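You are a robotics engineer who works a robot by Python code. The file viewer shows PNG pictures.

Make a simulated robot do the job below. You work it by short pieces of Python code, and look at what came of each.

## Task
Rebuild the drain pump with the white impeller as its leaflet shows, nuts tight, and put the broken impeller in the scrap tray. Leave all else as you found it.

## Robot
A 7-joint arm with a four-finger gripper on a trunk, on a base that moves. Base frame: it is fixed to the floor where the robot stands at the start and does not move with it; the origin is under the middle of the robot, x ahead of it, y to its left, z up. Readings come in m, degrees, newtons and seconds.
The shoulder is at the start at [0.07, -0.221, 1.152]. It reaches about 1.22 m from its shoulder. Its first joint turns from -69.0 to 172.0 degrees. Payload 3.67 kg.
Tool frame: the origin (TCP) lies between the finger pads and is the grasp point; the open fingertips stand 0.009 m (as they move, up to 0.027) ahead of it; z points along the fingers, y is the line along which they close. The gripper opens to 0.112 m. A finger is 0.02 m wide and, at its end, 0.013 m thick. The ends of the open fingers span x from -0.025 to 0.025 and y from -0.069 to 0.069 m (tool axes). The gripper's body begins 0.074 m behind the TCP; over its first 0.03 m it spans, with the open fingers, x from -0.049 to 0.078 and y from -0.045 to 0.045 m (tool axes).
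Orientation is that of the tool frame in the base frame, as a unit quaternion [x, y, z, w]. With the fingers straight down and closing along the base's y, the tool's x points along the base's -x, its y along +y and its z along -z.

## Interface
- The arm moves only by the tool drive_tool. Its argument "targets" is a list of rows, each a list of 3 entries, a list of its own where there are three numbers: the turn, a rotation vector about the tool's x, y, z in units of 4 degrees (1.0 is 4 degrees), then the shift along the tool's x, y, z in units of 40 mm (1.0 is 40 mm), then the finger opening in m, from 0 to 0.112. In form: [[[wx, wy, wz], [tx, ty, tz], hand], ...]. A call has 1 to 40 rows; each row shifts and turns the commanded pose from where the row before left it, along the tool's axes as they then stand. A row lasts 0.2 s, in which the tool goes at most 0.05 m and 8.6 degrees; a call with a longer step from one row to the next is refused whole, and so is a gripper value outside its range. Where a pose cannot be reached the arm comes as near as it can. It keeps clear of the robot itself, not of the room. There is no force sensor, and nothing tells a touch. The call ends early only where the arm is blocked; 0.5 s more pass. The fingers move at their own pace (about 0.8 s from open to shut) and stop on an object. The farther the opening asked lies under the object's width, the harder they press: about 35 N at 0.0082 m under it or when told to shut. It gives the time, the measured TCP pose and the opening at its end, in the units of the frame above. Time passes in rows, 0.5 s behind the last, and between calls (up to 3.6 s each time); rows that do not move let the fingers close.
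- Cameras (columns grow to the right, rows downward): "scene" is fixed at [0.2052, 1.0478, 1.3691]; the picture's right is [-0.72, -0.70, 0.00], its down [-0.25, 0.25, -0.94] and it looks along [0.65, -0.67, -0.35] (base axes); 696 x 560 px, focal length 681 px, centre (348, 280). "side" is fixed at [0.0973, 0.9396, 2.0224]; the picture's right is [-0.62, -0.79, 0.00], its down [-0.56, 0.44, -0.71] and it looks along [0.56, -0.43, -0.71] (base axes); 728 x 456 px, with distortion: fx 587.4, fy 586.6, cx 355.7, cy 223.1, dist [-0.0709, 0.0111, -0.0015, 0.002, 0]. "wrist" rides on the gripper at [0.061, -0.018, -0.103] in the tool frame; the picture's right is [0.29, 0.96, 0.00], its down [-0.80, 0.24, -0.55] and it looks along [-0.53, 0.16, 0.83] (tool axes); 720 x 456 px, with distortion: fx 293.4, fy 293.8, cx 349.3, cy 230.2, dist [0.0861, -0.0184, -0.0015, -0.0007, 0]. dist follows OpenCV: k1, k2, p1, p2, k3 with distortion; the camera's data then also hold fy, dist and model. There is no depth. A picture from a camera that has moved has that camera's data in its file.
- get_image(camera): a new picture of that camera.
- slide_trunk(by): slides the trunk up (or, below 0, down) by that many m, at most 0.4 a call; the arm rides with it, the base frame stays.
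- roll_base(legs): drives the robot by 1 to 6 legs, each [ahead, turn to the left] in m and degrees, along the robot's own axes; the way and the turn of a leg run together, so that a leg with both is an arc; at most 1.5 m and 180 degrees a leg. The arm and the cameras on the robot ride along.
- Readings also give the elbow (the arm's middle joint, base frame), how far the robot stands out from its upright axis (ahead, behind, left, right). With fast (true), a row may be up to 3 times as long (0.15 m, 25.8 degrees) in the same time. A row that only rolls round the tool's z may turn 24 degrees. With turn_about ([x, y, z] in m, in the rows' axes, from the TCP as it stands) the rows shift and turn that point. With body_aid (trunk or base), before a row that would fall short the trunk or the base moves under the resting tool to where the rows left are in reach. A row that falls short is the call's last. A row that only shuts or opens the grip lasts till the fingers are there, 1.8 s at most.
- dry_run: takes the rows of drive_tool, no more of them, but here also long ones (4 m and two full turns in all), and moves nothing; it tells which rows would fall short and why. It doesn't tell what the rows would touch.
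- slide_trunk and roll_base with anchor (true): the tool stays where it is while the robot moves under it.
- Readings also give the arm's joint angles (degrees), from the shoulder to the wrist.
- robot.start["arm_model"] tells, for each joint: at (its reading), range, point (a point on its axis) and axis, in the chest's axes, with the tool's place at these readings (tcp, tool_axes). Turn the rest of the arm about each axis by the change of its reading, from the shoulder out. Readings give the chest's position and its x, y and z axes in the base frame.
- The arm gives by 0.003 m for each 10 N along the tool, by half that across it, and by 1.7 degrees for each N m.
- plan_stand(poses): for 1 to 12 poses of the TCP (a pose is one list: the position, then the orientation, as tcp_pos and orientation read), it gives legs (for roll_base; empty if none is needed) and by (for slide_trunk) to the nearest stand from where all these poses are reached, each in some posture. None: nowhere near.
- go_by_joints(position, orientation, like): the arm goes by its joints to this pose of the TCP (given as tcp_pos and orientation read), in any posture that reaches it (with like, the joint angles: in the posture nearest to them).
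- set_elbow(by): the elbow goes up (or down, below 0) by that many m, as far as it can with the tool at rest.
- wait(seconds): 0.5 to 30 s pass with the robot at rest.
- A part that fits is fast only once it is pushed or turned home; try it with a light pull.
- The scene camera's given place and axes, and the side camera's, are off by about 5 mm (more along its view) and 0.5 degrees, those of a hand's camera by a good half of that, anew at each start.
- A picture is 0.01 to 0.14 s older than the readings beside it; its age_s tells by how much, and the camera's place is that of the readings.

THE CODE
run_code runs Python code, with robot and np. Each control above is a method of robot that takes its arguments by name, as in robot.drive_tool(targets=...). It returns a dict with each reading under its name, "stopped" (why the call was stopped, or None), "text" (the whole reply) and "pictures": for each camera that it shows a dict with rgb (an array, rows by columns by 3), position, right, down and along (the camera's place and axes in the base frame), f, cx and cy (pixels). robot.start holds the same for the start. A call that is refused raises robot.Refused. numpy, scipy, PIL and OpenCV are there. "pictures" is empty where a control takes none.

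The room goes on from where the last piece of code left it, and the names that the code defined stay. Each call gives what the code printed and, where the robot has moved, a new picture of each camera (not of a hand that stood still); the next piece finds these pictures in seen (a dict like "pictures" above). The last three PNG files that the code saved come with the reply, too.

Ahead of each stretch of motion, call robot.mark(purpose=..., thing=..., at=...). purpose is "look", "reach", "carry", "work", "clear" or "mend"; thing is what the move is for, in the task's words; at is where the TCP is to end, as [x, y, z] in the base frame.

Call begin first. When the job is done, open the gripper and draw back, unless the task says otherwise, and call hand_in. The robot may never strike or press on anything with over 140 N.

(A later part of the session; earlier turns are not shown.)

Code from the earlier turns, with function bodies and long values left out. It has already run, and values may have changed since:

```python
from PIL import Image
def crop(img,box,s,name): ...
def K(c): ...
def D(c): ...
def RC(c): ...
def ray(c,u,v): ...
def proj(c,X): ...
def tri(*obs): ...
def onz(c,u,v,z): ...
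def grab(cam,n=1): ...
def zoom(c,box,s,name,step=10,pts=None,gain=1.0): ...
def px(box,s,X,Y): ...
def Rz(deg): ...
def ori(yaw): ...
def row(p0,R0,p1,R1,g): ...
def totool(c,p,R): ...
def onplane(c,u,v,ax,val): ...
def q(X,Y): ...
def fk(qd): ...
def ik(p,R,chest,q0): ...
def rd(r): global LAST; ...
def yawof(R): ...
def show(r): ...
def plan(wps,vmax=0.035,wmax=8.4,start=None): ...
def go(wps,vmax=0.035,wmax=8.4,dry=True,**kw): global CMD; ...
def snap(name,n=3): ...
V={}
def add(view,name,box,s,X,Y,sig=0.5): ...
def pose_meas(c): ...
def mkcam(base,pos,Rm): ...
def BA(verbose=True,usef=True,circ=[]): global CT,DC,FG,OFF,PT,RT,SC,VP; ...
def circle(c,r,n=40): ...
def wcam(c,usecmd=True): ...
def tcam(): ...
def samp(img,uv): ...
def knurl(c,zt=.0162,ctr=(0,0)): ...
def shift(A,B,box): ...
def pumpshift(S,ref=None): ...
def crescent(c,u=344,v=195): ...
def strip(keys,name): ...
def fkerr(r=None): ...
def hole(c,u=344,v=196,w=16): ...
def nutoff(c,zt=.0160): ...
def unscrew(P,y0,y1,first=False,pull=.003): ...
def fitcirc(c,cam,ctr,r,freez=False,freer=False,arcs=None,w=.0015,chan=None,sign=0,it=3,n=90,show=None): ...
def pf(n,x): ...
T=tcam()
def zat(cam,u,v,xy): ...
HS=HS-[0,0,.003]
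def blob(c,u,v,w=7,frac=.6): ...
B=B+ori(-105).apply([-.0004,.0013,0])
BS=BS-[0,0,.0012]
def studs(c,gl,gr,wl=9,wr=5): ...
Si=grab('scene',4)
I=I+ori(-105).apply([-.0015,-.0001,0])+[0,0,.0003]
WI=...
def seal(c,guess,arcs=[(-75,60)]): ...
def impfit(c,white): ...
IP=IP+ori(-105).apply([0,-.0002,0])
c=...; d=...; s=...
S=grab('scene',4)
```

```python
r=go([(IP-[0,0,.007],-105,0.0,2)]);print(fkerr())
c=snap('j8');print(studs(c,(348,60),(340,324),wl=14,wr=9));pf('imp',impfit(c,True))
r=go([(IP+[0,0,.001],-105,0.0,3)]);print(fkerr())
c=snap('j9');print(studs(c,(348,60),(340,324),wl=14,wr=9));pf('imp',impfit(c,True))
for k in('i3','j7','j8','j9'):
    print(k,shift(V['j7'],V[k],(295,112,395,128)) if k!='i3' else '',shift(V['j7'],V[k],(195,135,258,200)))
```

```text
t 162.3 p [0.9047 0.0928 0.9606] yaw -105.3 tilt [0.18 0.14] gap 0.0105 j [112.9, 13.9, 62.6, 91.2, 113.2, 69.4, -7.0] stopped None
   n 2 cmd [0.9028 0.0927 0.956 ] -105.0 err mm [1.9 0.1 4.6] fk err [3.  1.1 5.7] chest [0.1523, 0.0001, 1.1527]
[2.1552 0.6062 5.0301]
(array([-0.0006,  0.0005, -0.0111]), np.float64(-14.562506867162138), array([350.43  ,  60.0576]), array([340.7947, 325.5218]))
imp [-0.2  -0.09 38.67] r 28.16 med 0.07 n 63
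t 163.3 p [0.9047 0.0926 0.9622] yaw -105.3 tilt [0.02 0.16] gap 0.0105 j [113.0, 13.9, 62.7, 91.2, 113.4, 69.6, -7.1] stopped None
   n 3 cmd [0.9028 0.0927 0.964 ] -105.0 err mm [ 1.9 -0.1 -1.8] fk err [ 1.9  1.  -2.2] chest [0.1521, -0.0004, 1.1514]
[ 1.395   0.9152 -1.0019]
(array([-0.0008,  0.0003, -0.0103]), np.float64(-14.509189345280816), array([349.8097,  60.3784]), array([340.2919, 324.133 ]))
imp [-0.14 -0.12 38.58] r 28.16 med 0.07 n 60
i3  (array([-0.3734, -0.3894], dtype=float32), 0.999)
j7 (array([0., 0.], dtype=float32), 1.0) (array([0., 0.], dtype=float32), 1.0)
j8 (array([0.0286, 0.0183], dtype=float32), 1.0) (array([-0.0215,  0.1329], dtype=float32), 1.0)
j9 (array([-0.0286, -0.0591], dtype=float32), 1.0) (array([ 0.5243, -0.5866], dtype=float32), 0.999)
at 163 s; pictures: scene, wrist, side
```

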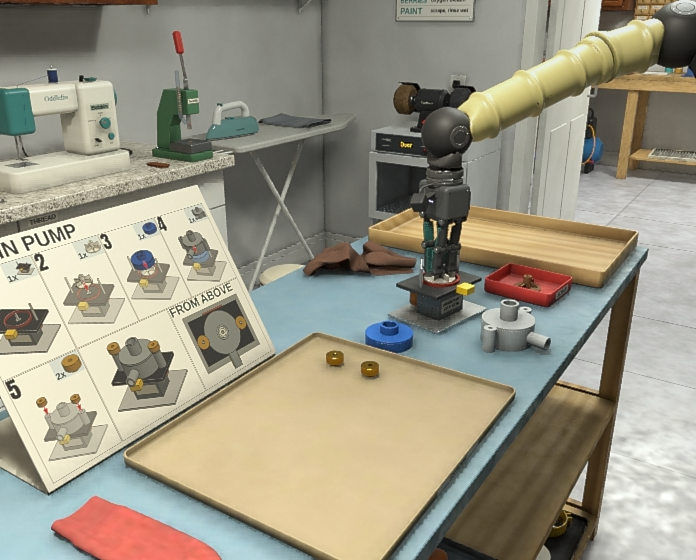

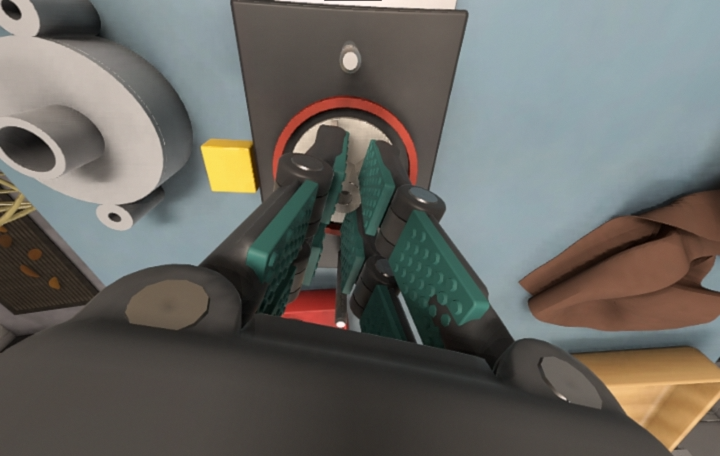

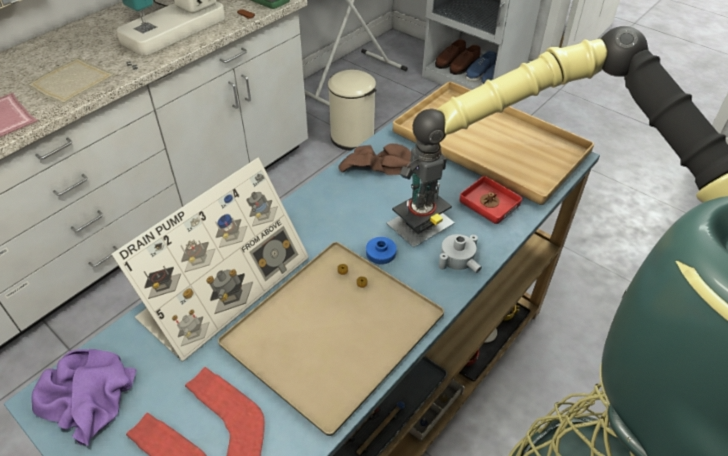

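```python
r=go([(IP-[0,0,.003],-105,0.0,2)]);print(fkerr())
robot.mark(purpose='clear',thing='white impeller',at=(IP+[0,0,.036]).tolist())
r=go([(IP-[0,0,.001],-105,0.032),(IP-[0,0,.001],-105,0.034),(IP+[0,0,.0357],-105,0.034,2)])
c=snap('j10')
for k in('i1','j10'):
    c=V[k];m,ang,sL,sR=studs(c,*[proj(T,[x,y,.026])[0] for x,y in[(.053,-.014),(-.052,.0125)]],wl=14,wr=8);print(k,m*1000,ang)
    ch=[1,0,-1] if k=='i1' else [0,0,1]
    d=fitcirc(c,T,[m[0],m[1],m[2]+.05],.02816,freez=True,chan=ch,arcs=[(-30,70),(130,210)],w=.002,sign=-1);pf('disc',d)
    hh=fitcirc(c,T,[m[0],m[1],m[2]+.026],.00345,chan=[1,0,0],w=.0015,sign=1);pf('hole',hh)
im=Image.new('RGB',(1200,600))
for i,k in enumerate(('i1','j10')): im.paste(Image.fromarray(V[k]['rgb'][115:215,295:395]).resize((600,600),Image.BICUBIC),(600*i,0))
im.save('a.png')
S=grab('scene',4);zoom(S,(405,230,475,300),14,'c.png',gain=1.3);pumpshift(S,Si)
```

```text
t 163.8 p [0.905  0.0929 0.9611] yaw -105.3 tilt [0.02 0.16] gap 0.0105 j [112.9, 13.9, 62.6, 91.2, 113.3, 69.5, -7.1] stopped None
   n 2 cmd [0.9028 0.0927 0.96  ] -105.0 err mm [2.2 0.2 1.1] fk err [2.  0.3 0.3] chest [0.1519, -0.0005, 1.1516]
[1.6732 0.3865 1.0289]
t 165.3 p [0.9057 0.0939 0.9975] yaw -105.3 tilt [0.11 0.23] gap 0.0343 j [114.8, 14.2, 64.1, 90.7, 115.1, 71.8, -7.8] stopped None
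   n 4 cmd [0.9028 0.0927 0.9987] -105.0 err mm [ 2.9  1.2 -1.2] fk err [ 2.3  2.2 -2.1] chest [0.1521, -0.0003, 1.1514]
i1 [ 2.2301 -1.8077 26.    ] -14.429266198366273
disc [ 2.45 -1.53 76.02] r 28.16 med 0.04 n 45
hole [ 2.48 -1.46 52.  ] r 3.45 med 0.04 n 90
j10 [-1.667   0.3194 25.55  ] -14.491404587021368
disc [-1.49 -0.23 75.12] r 28.16 med 0.05 n 44
hole [-1.69 -0.11 51.55] r 3.45 med 0.06 n 90
c1 [ 0.0562 -0.0251] 0.998 | c2 [ 0.141  -0.0898] 0.996 | c3 [-0.0572  0.0788] 0.994 | yel [0.0333 0.0107] 0.999 | ref [-0.0168  0.0502] 0.956 |
at 165 s; pictures: scene, wrist, side, a.png, c.png
```

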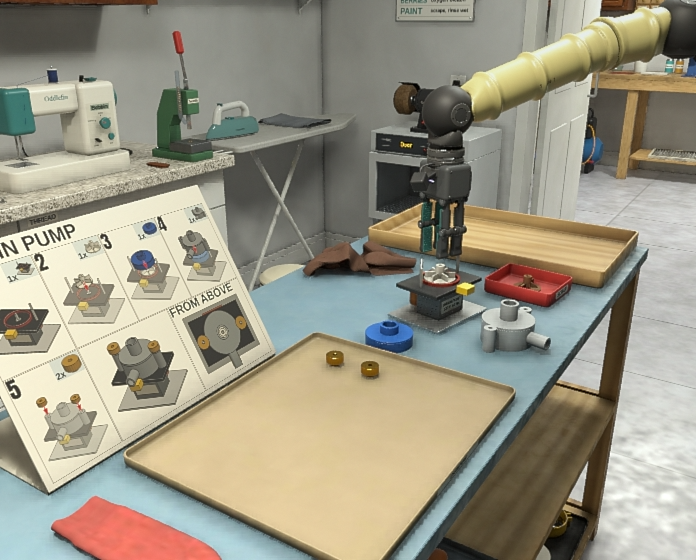

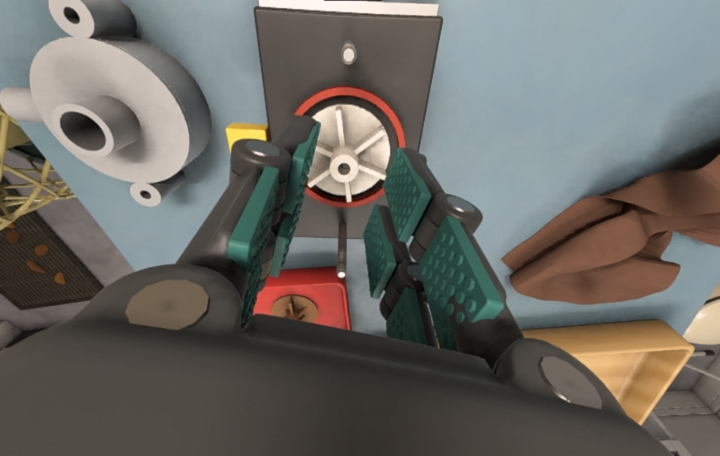

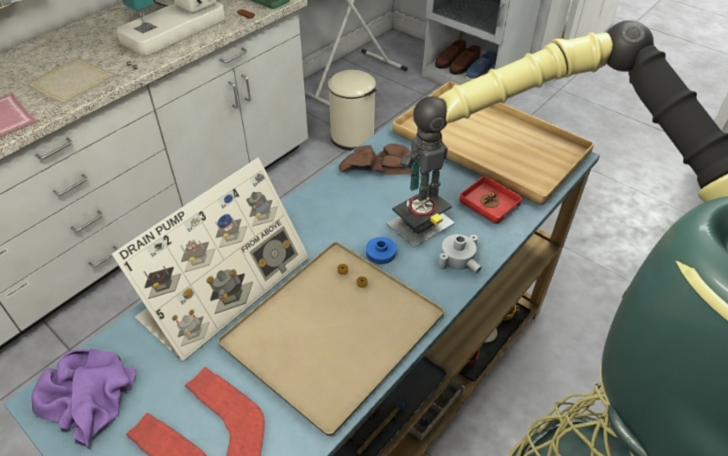

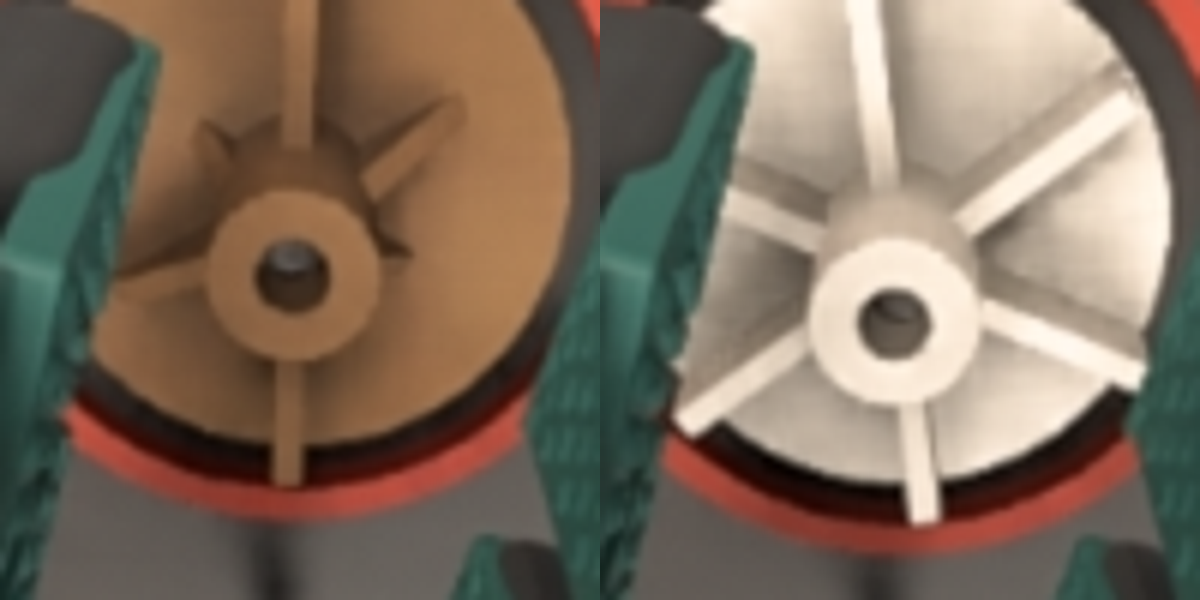

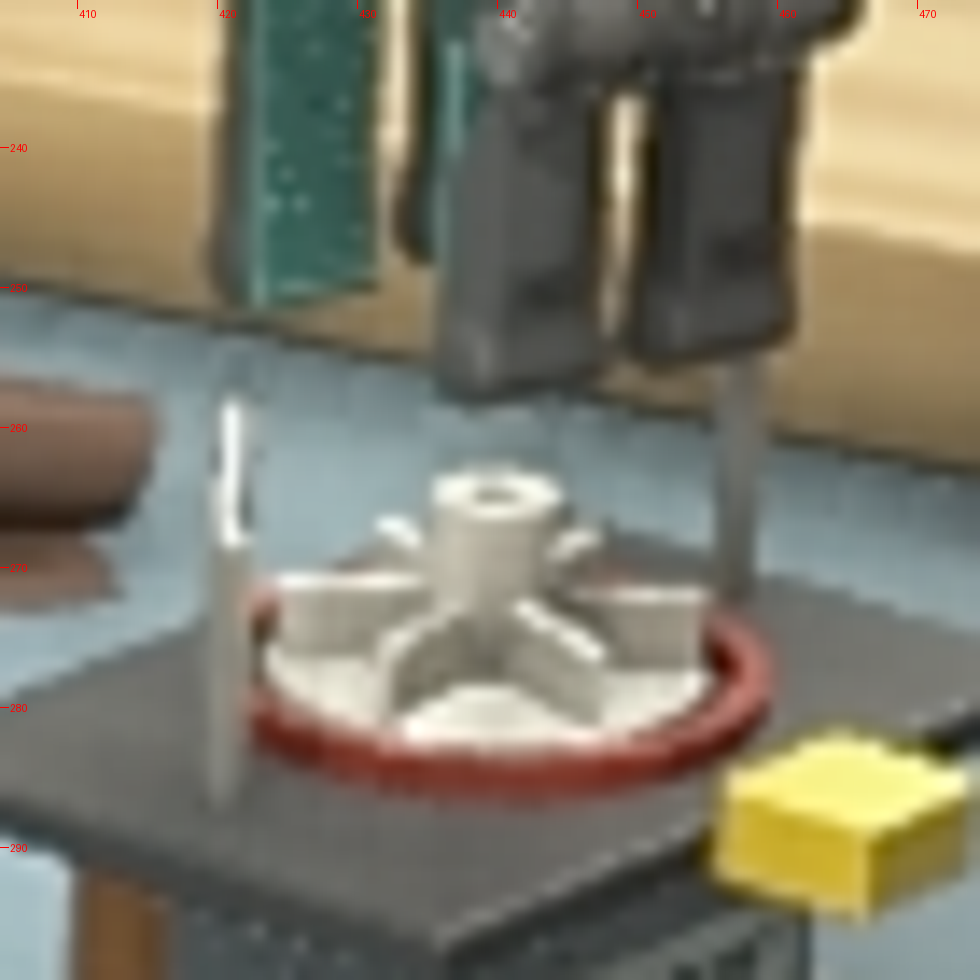

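```python
BG=BS+[0,0,.0012]
robot.mark(purpose='reach',thing='blue ring',at=BG.tolist())
r=go([([0.902,0.11,1.022],-105,0.047),([0.90,0.185,1.022],-105,0.047),([0.896,0.235,0.985],-105,0.047),(BG+[0,0,.03],-105,0.047,2)])
c=snap('k1')
n=fitcirc(c,T,[0,0,.044],.012,freez=True,chan=[-1,0,1],w=.004);pf('neck',n)
o=fitcirc(c,T,[n[0][0],n[0][1],n[0][2]+.015],.041,freez=True,chan=[-1,0,1],arcs=[(30,70),(140,200),(310,325)],w=.003,sign=-1);pf('ring',o)
zoom(c,(220,0,480,330),4,'a.png',pts=np.vstack([n[3],o[3]]))
```

```text
t 167.3 p [0.8962 0.247  0.9275] yaw -105.5 tilt [0. 0.] gap 0.0471 j [108.2, -1.6, 64.6, 78.2, 114.7, 69.9, -3.5] stopped None
   n 8 cmd [0.895  0.245  0.9285] -105.0 err mm [ 1.2  2.  -1. ] fk err [ 2.3  2.6 -1.5] chest [0.1519, -0.0002, 1.1515]
neck [-0.9  -3.9  42.58] r 12.00 med 0.71 n 58
ring [-3.12 -7.41 59.42] r 41.00 med 0.07 n 30
at 167 s; pictures: scene, wrist, side, a.png
```

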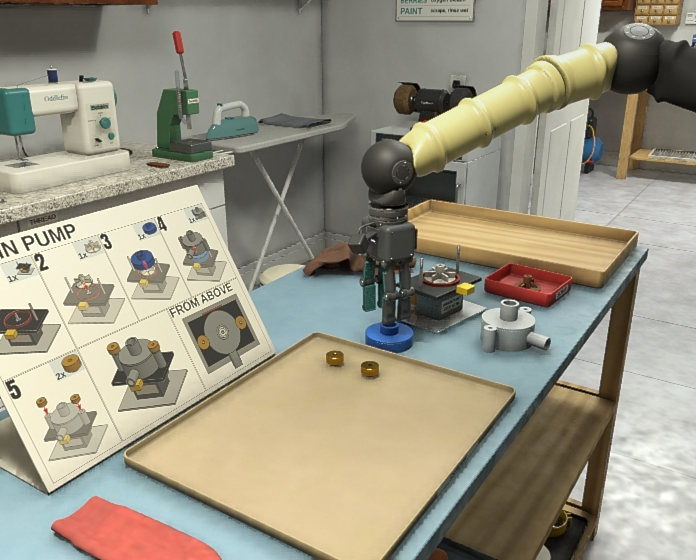

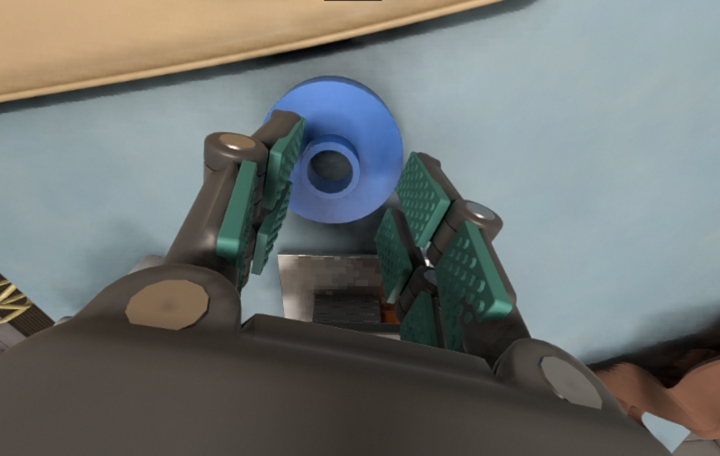

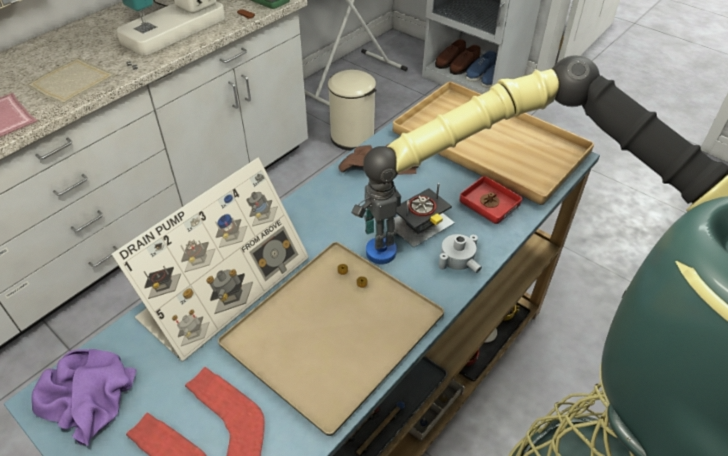

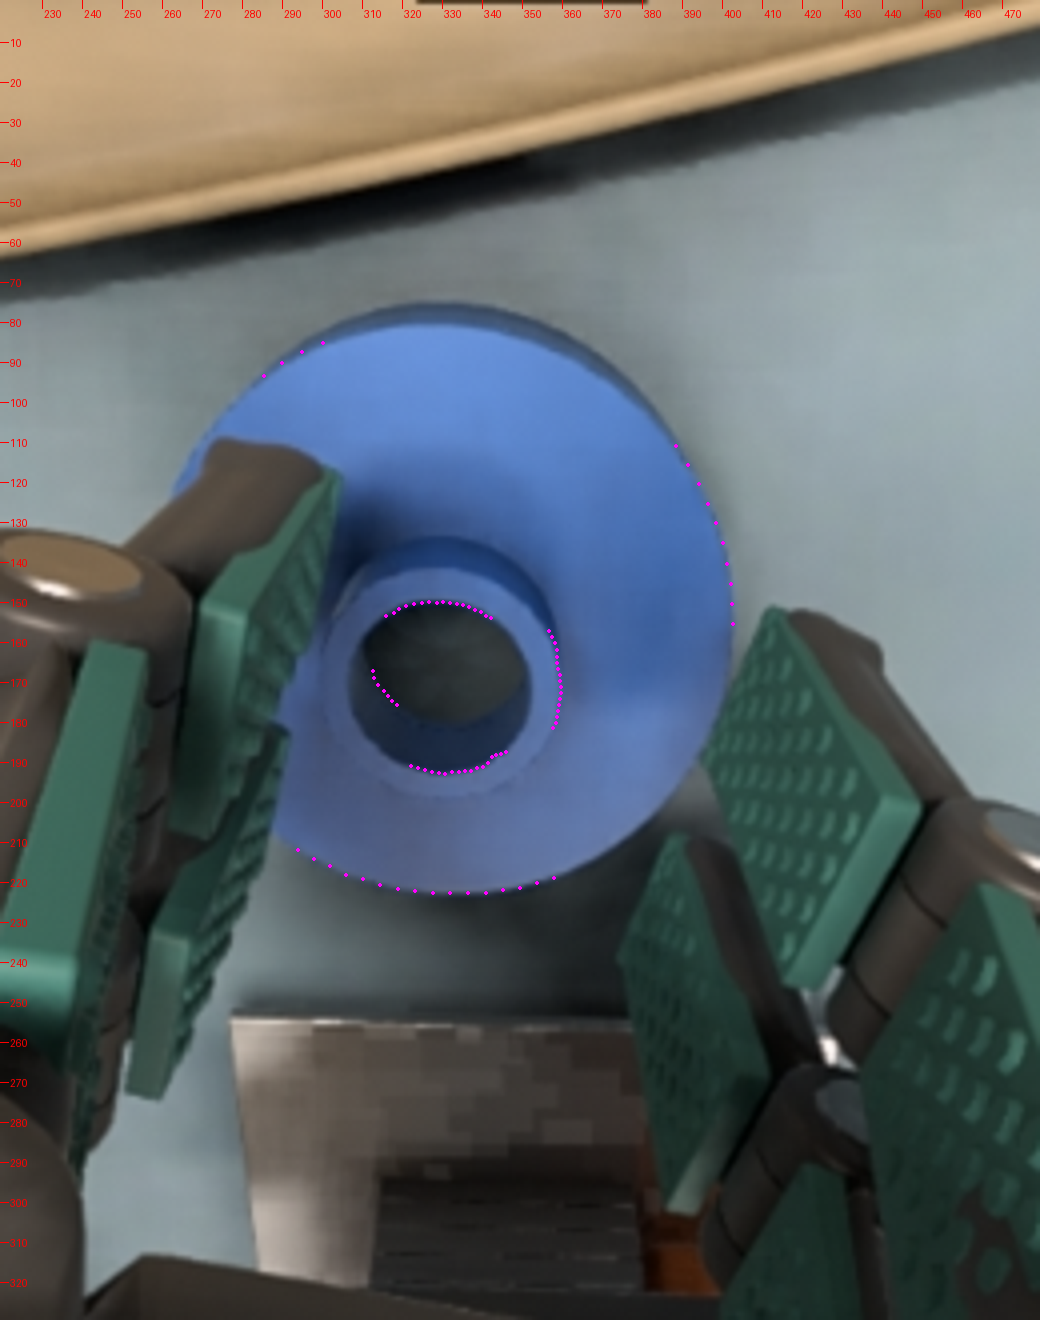

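```python
n=fitcirc(c,T,[-.003,-.0074,.0444],.012,freez=True,chan=[0,0,1],w=.002,sign=1);pf('neck',n)
BG=BG+ori(-105).apply([-.0026,-.0072,0]);print(BG)
robot.mark(purpose='reach',thing='blue ring',at=BG.tolist())
r=go([(BG+[0,0,.02],-105,0.047),(BG,-105,0.047,2)])
c=snap('k2')
n=fitcirc(c,T,[0,0,.0144],.012,freez=True,chan=[0,0,1],w=.003,sign=1);pf('neck',n)
t=n[0].copy();t[2]=0
if np.linalg.norm(t)<.003 and n[2]<.15:
    w=[]
    if np.linalg.norm(t)>.0008: BG=BG+ori(-105).apply(t*.8);w=[(BG,-105,0.038)]
    r=go(w+[(BG,-105,0.0)])
    c=snap('k3');n=fitcirc(c,T,[0,0,.0144],.012,freez=True,chan=[0,0,1],w=.002,sign=1);pf('neck',n)
zoom(c,(220,0,480,330),4,'a.png',pts=n[3])
```

```text
neck [-2.47 -7.45 43.06] r 12.00 med 0.05 n 90
[0.8874 0.2444 0.8985]
t 168.3 p [0.8911 0.2454 0.8969] yaw -105.4 tilt [0.18 0.14] gap 0.0477 j [107.3, -1.9, 62.7, 79.3, 114.0, 67.4, -2.5] stopped None
   n 3 cmd [0.8874 0.2444 0.8985] -105.0 err mm [ 3.7  1.  -1.6] fk err [ 4.1  0.9 -0.2] chest [0.1518, -0.0003, 1.1519]
neck [ 1.56 -1.31 13.37] r 12.00 med 0.04 n 90
t 169.0 p [0.8895 0.2473 0.8999] yaw -105.4 tilt [0.09 0.07] gap 0.0296 j [107.4, -2.0, 62.8, 79.4, 114.0, 67.5, -2.4] stopped None
   n 2 cmd [0.8867 0.2458 0.8985] -105.0 err mm [2.8 1.5 1.4] fk err [3.3 0.8 0.9] chest [0.152, -0.0004, 1.1518]
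neck [ 0.79 -0.19 13.92] r 12.00 med 0.07 n 90
at 169 s; pictures: scene, wrist, side, a.png
```

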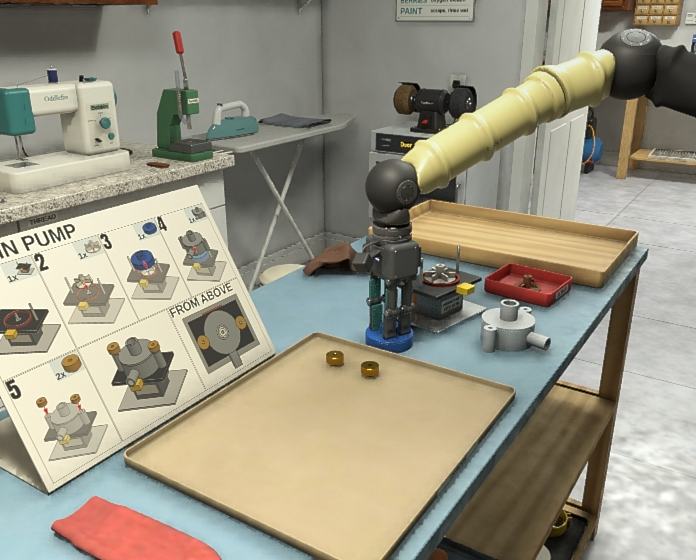

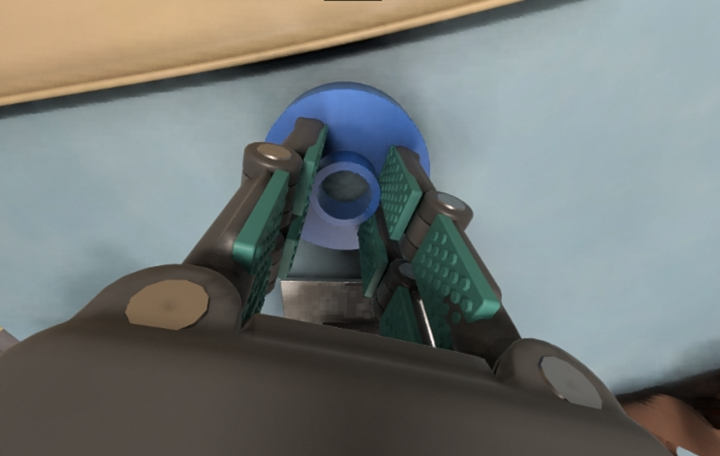

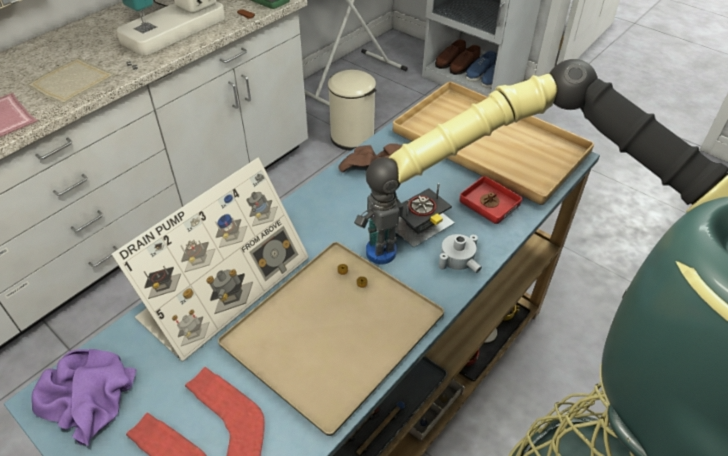

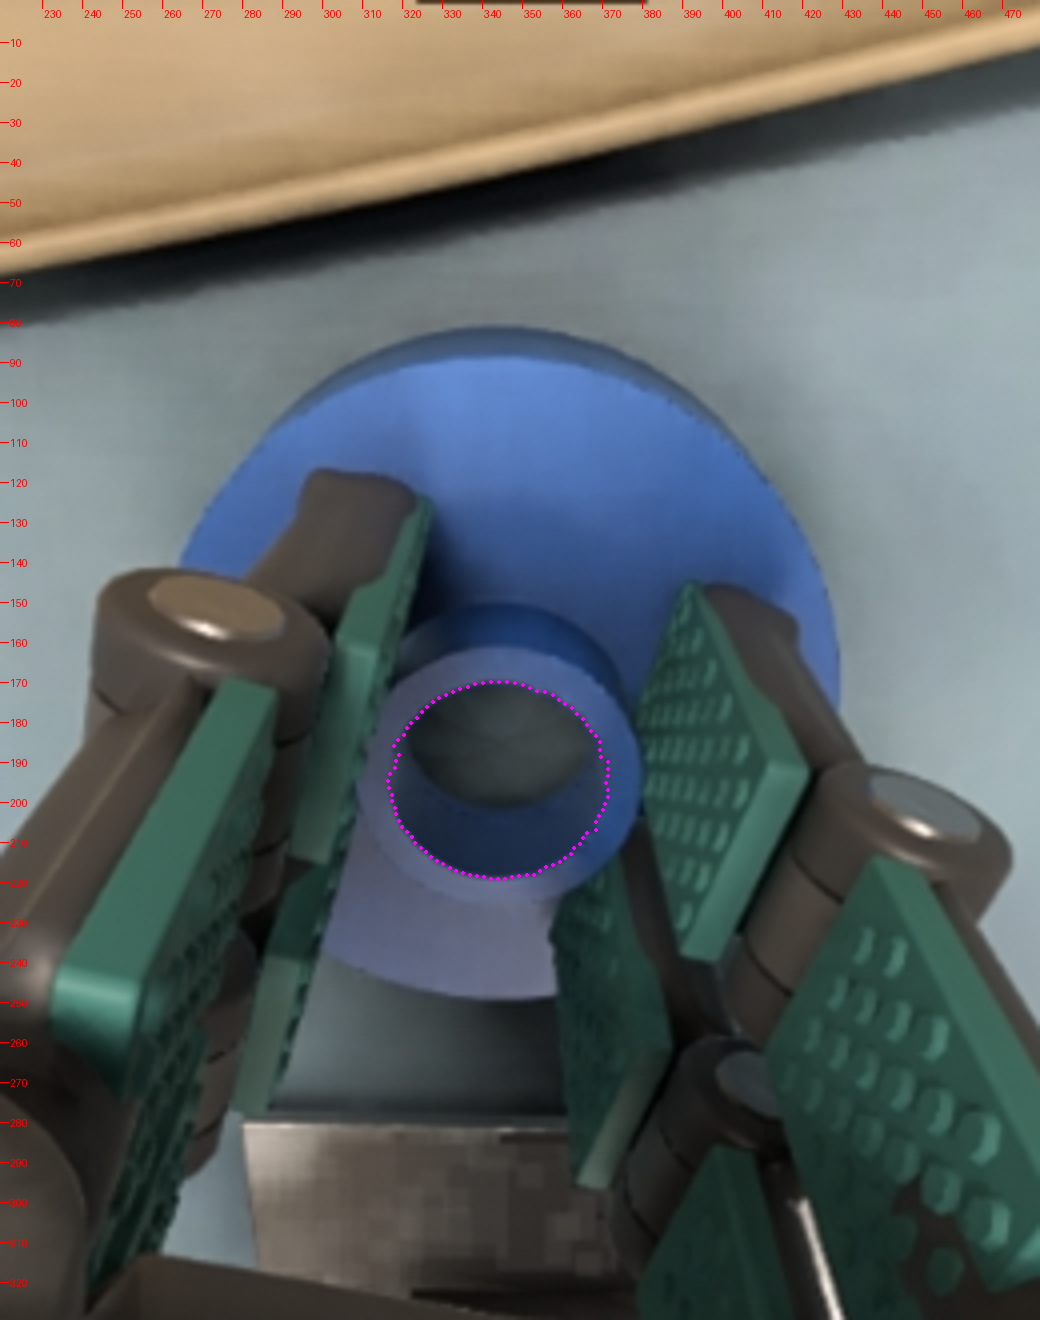

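```python
def st(c,z,w=14): 
    return studs(c,*[proj(T,[x,y,z])[0] for x,y in[(.0525,-.0135),(-.0525,.0135)]],wl=w,wr=9)
def ringfit(c):
    return fitcirc(c,T,[0,0,.029],.041,chan=[0,0,1],arcs=[(-70,50),(150,190)],w=.002,sign=-1)
for k,z in[('r3',-.006),('r4',.002)]:
    print(k,st(V[k],z)[0]*1000);pf('ring',ringfit(V[k]))
robot.mark(purpose='carry',thing='blue ring',at=B.tolist())
BP=np.array([0.9033,0.0912,0.968])
r=go([(BG+[0,0,.04],-105,0.0,2),([0.892,0.235,1.01],-105,0.0),([0.897,0.20,1.043],-105,0.0),([0.902,0.11,1.043],-105,0.0),(BP+[0,0,.06],-105,0.0),(BP+[0,0,.036],-105,0.0,2)])
c=snap('k4');m=st(c,.03);print(m);o=ringfit(c);pf('ring',o)
n=fitcirc(c,T,[0,0,.0144],.012,freez=True,chan=[0,0,1],w=.002);pf('neck',n)
zoom(c,(220,0,480,330),4,'a.png',pts=np.vstack([o[3],m[2],m[3]]))
```

```text
r3 [-0.2644  0.3001 -5.3   ]
ring [-0.5  0.  29. ] r 41.00 med 0.12 n 39
r4 [0.1424 0.0014 0.7   ]
ring [-0.5  -0.05 29.  ] r 41.00 med 0.12 n 38
t 172.0 p [0.9041 0.0912 1.0027] yaw -105.4 tilt [0.09 0.07] gap 0.0296 j [115.2, 14.5, 64.2, 90.8, 115.3, 72.4, -8.0] stopped None
   n 13 cmd [0.9033 0.0912 1.004 ] -105.0 err mm [ 0.8  0.  -1.3] fk err [ 1.6 -1.3 -1.4] chest [0.152, -0.0013, 1.1516]
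(array([ 0.0011, -0.0002,  0.0317]), np.float64(-14.507275548613574), array([348.9548,  44.4756]), array([341.6627, 263.7675]))
ring [ 0.05 -0.08 29.  ] r 41.00 med 0.25 n 36
neck [ 0.86 -0.23 13.85] r 12.00 med 0.09 n 90
at 172 s; pictures: scene, wrist, side, a.png
```

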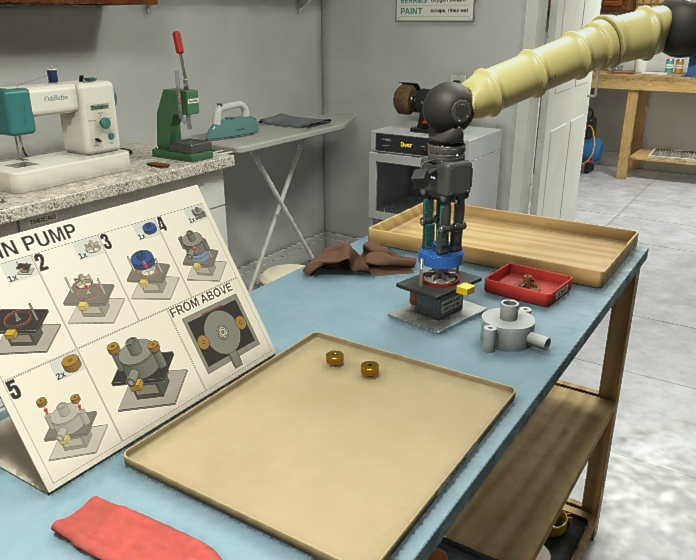

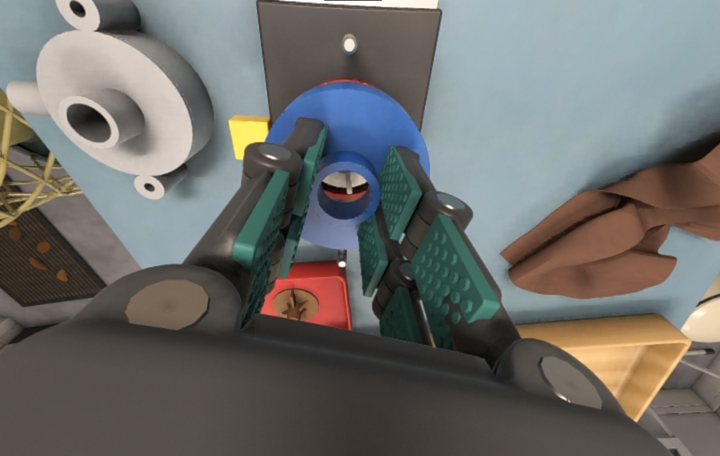

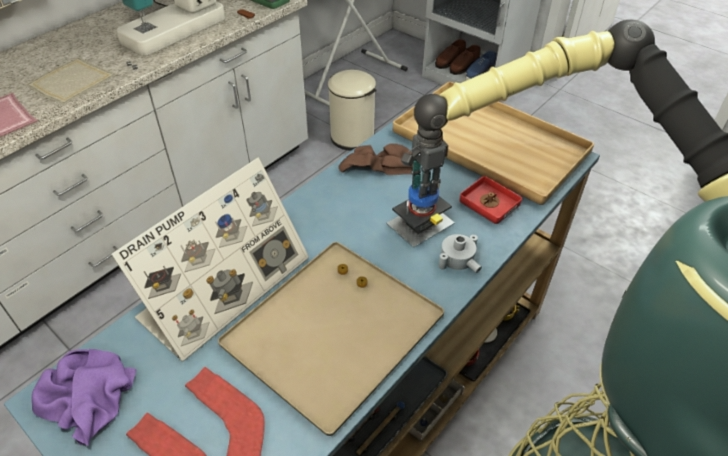

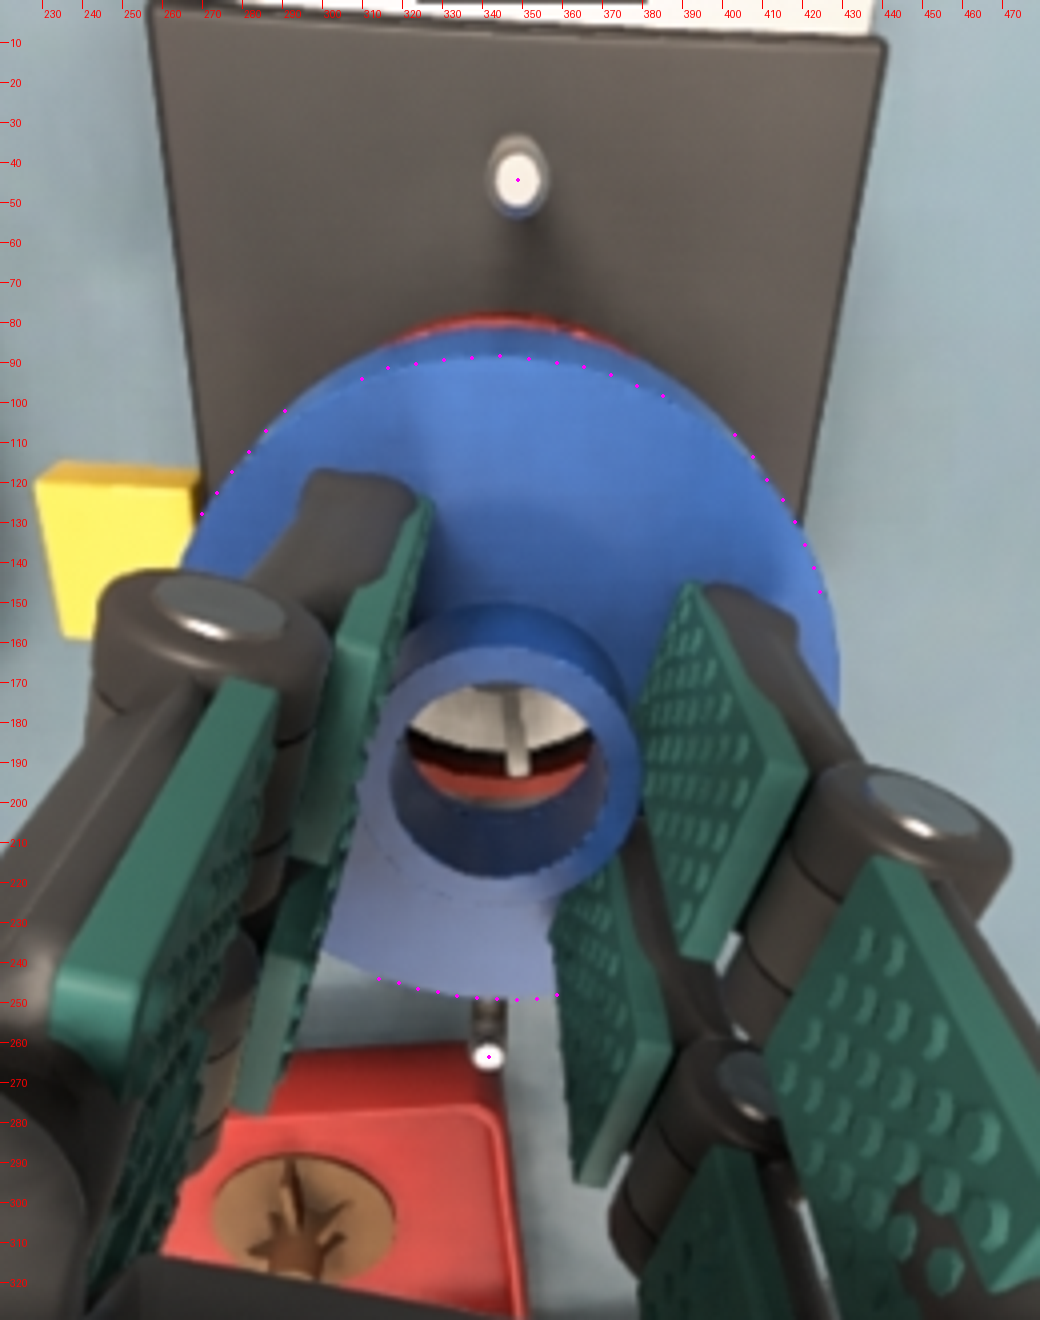

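```python
r=go([(BP+[0,0,.009],-105,0.0,3)])
c=snap('k5');m=st(c,.004);print(m[0]*1000,m[1])
t=m[0]-[.0006,-.0001,0];t[2]=0;print(t*1000)
if np.linalg.norm(t)<.0007:
    robot.mark(purpose='work',thing='blue ring',at=BP.tolist())
    r=go([(BP-[0,0,.003],-105,0.0,4)]);print(fkerr())
    c=snap('k6');m=st(c,-.0055);print(m[0]*1000,m[1])
    n=fitcirc(c,T,[0,0,.0144],.012,freez=True,chan=[0,0,1],w=.002);pf('neck',n)
zoom(c,(220,0,480,330),4,'a.png',pts=np.vstack([m[2],m[3]]))
S=grab('scene',4);zoom(S,(405,230,475,300),14,'c.png',gain=1.3);pumpshift(S,Si)
```

```text
t 173.0 p [0.9057 0.0917 0.9738] yaw -105.4 tilt [0.09 0.07] gap 0.0296 j [113.7, 14.2, 63.2, 91.2, 113.9, 70.6, -7.4] stopped None
   n 3 cmd [0.9033 0.0912 0.977 ] -105.0 err mm [ 2.4  0.5 -3.2] fk err [ 1.3 -0.4 -2.2] chest [0.1521, -0.0011, 1.1516]
[0.8604 0.0812 4.15  ] -14.517168356227844
[0.2604 0.1812 0.    ]
t 173.9 p [0.9052 0.0911 0.9659] yaw -105.4 tilt [0.09 0.07] gap 0.0296 j [113.1, 14.0, 62.9, 91.0, 113.5, 70.1, -7.3] stopped None
   n 4 cmd [0.9033 0.0912 0.965 ] -105.0 err mm [ 1.9 -0.1  0.9] fk err [2.2 0.1 1. ] chest [0.1516, -0.0013, 1.1517]
[2.1541 0.9504 1.6305]
[ 0.0063 -0.5944 -5.3   ] -14.505418521795281
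neck [ 0.72 -0.17 14.09] r 12.00 med 0.08 n 90
c1 [-0.0032 -1.3339] 0.683 | c2 [ 0.1853 -0.1134] 0.994 | c3 [-0.0119  0.0653] 0.995 | yel [0.2064 0.0873] 0.996 | ref [-0.0232  0.0437] 0.957 |
at 174 s; pictures: scene, wrist, side, a.png, c.png
```

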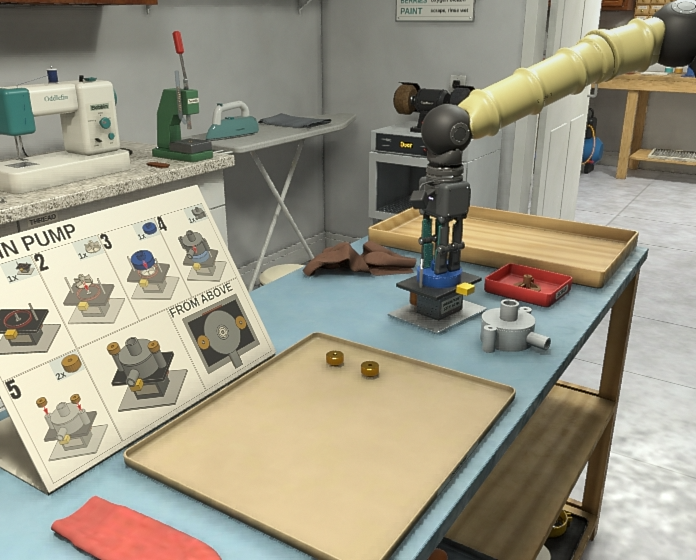

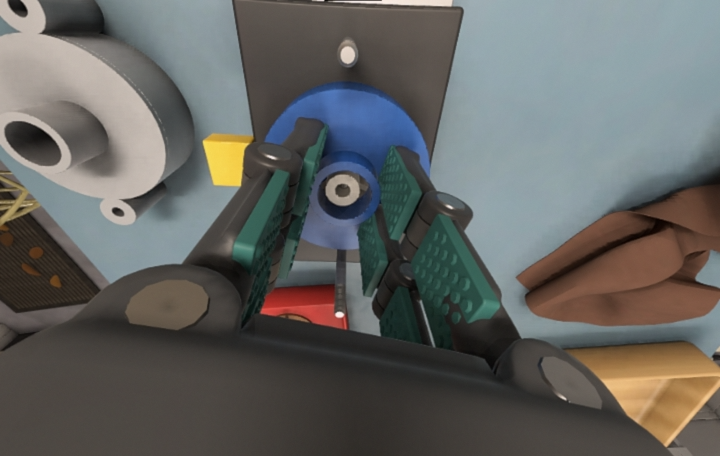

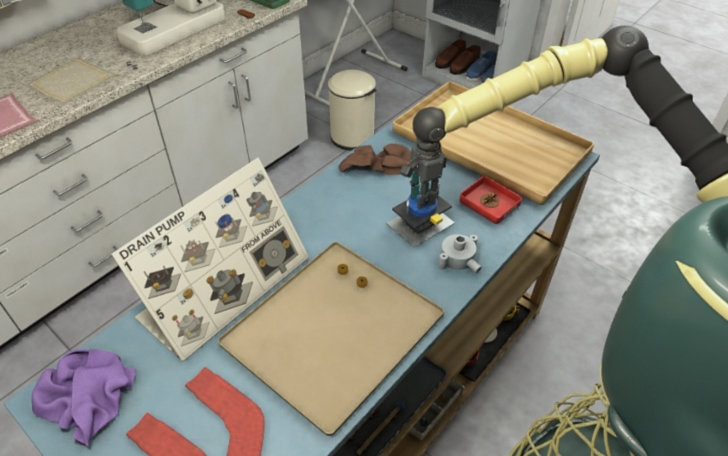

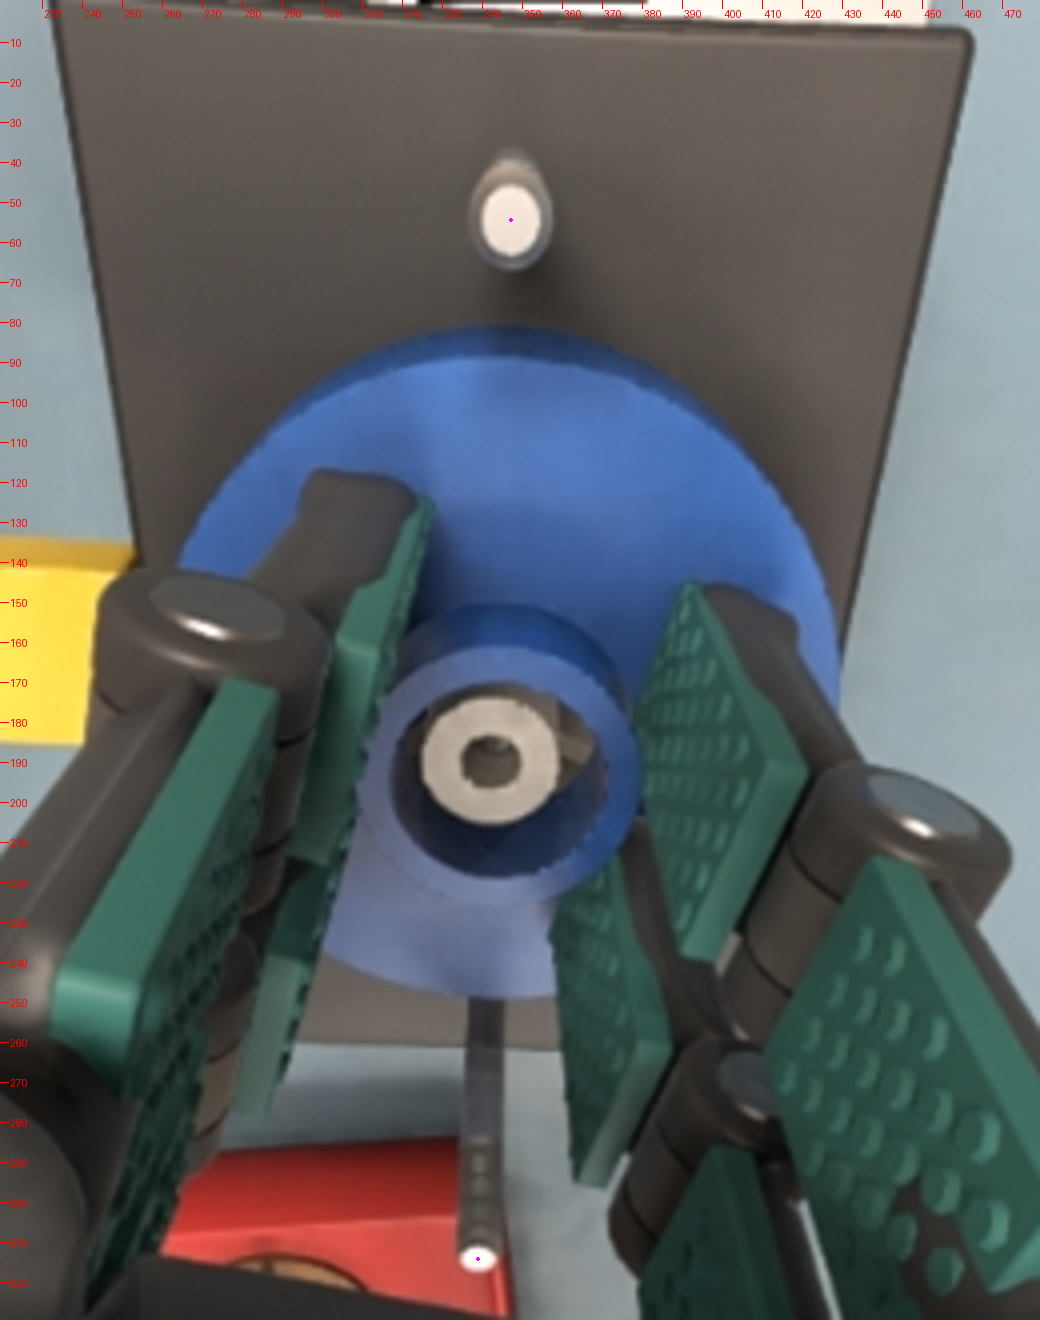

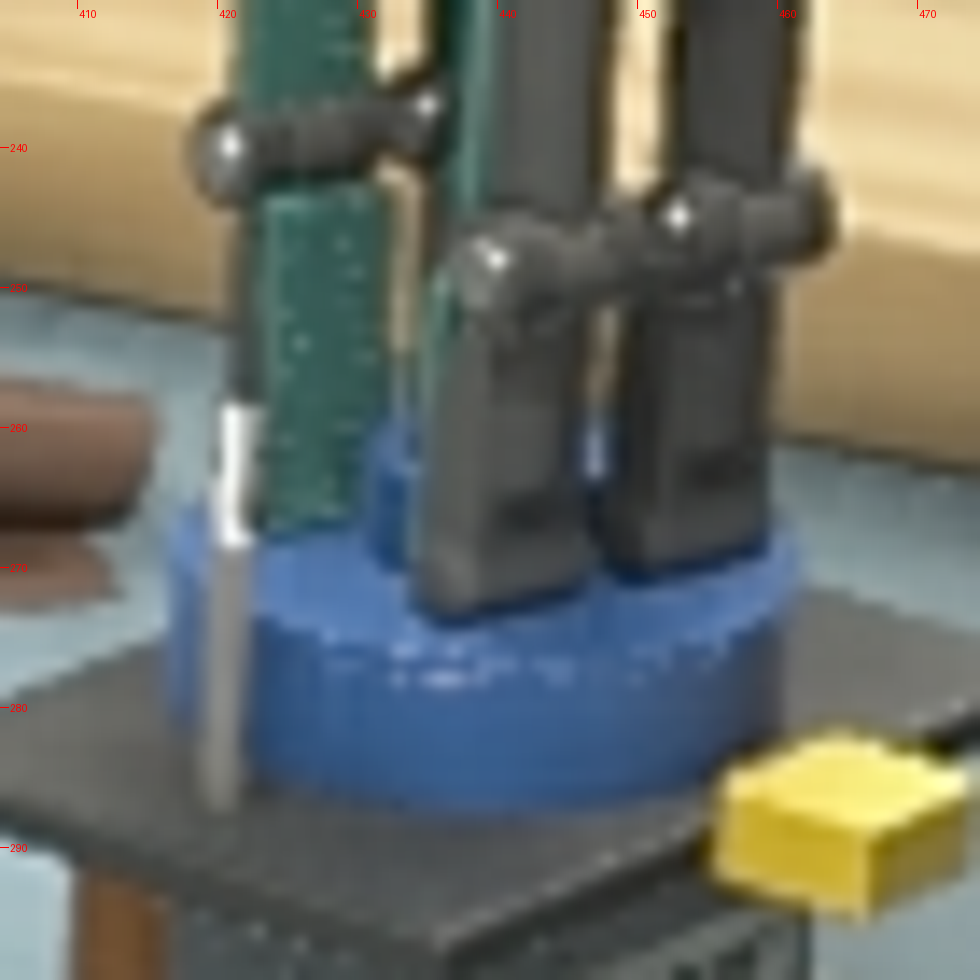

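```python
robot.mark(purpose='clear',thing='blue ring',at=(BP+[0,0,.045]).tolist())
r=go([(BP,-105,0.0),(BP,-105,0.044),(BP,-105,0.044),(BP+[0,0,.039],-105,0.044,2)])
c=snap('k7');m=st(c,.033);print(m[0]*1000,m[1])
n=fitcirc(c,T,[m[0][0],m[0][1],m[0][2]+.0205],.012,chan=[-1,0,1],w=.002,sign=1);pf('neck',n)
o=fitcirc(c,T,[m[0][0],m[0][1],m[0][2]+.0357],.041,freez=True,chan=[-1,0,1],arcs=[(30,70),(140,200),(310,325)],w=.003);pf('ring',o)
zoom(c,(220,0,480,330),4,'a.png',pts=np.vstack([n[3],o[3]]))
ok=np.linalg.norm((o[0]-m[0])[:2])<.0015 and abs(o[0][2]-m[0][2]-.0357)<.0015
print(ok)
HG=HS+[0,0,.0003]
if ok:
    robot.mark(purpose='reach',thing='pump housing',at=HG.tolist())
    r=go([([0.86,0.093,1.015],-105,0.046),([0.78,0.095,1.0],-105,0.046),(HG+[0,0,.038],-105,0.046,2)])
    c=snap('m1')
    zoom(c,(220,0,480,330),4,'b.png')
```

```text
t 175.6 p [0.906  0.0915 1.0048] yaw -105.4 tilt [0.09 0.07] gap 0.0442 j [115.2, 14.5, 64.4, 90.6, 115.4, 72.6, -8.1] stopped None
   n 5 cmd [0.9033 0.0912 1.007 ] -105.0 err mm [ 2.7  0.3 -2.2] fk err [ 2.3 -0.4 -2.1] chest [0.1519, -0.0011, 1.1515]
[ 0.279  -0.3191 34.35  ] -14.531431547266152
neck [ 0.35  0.35 54.85] r 12.00 med 0.06 n 90
ring [ 0.33  0.32 69.55] r 41.00 med 0.05 n 30
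True
t 177.5 p [0.7539 0.0968 0.9615] yaw -105.4 tilt [0.25 0.05] gap 0.0459 j [118.5, 16.2, 62.6, 112.0, 110.6, 64.0, 9.7] stopped None
   n 7 cmd [0.752  0.095  0.9608] -105.0 err mm [1.9 1.8 0.7] fk err [ 2.2  0.7 -1. ] chest [0.1517, -0.0011, 1.1516]
at 177 s; pictures: scene, wrist, side, a.png, b.png
```

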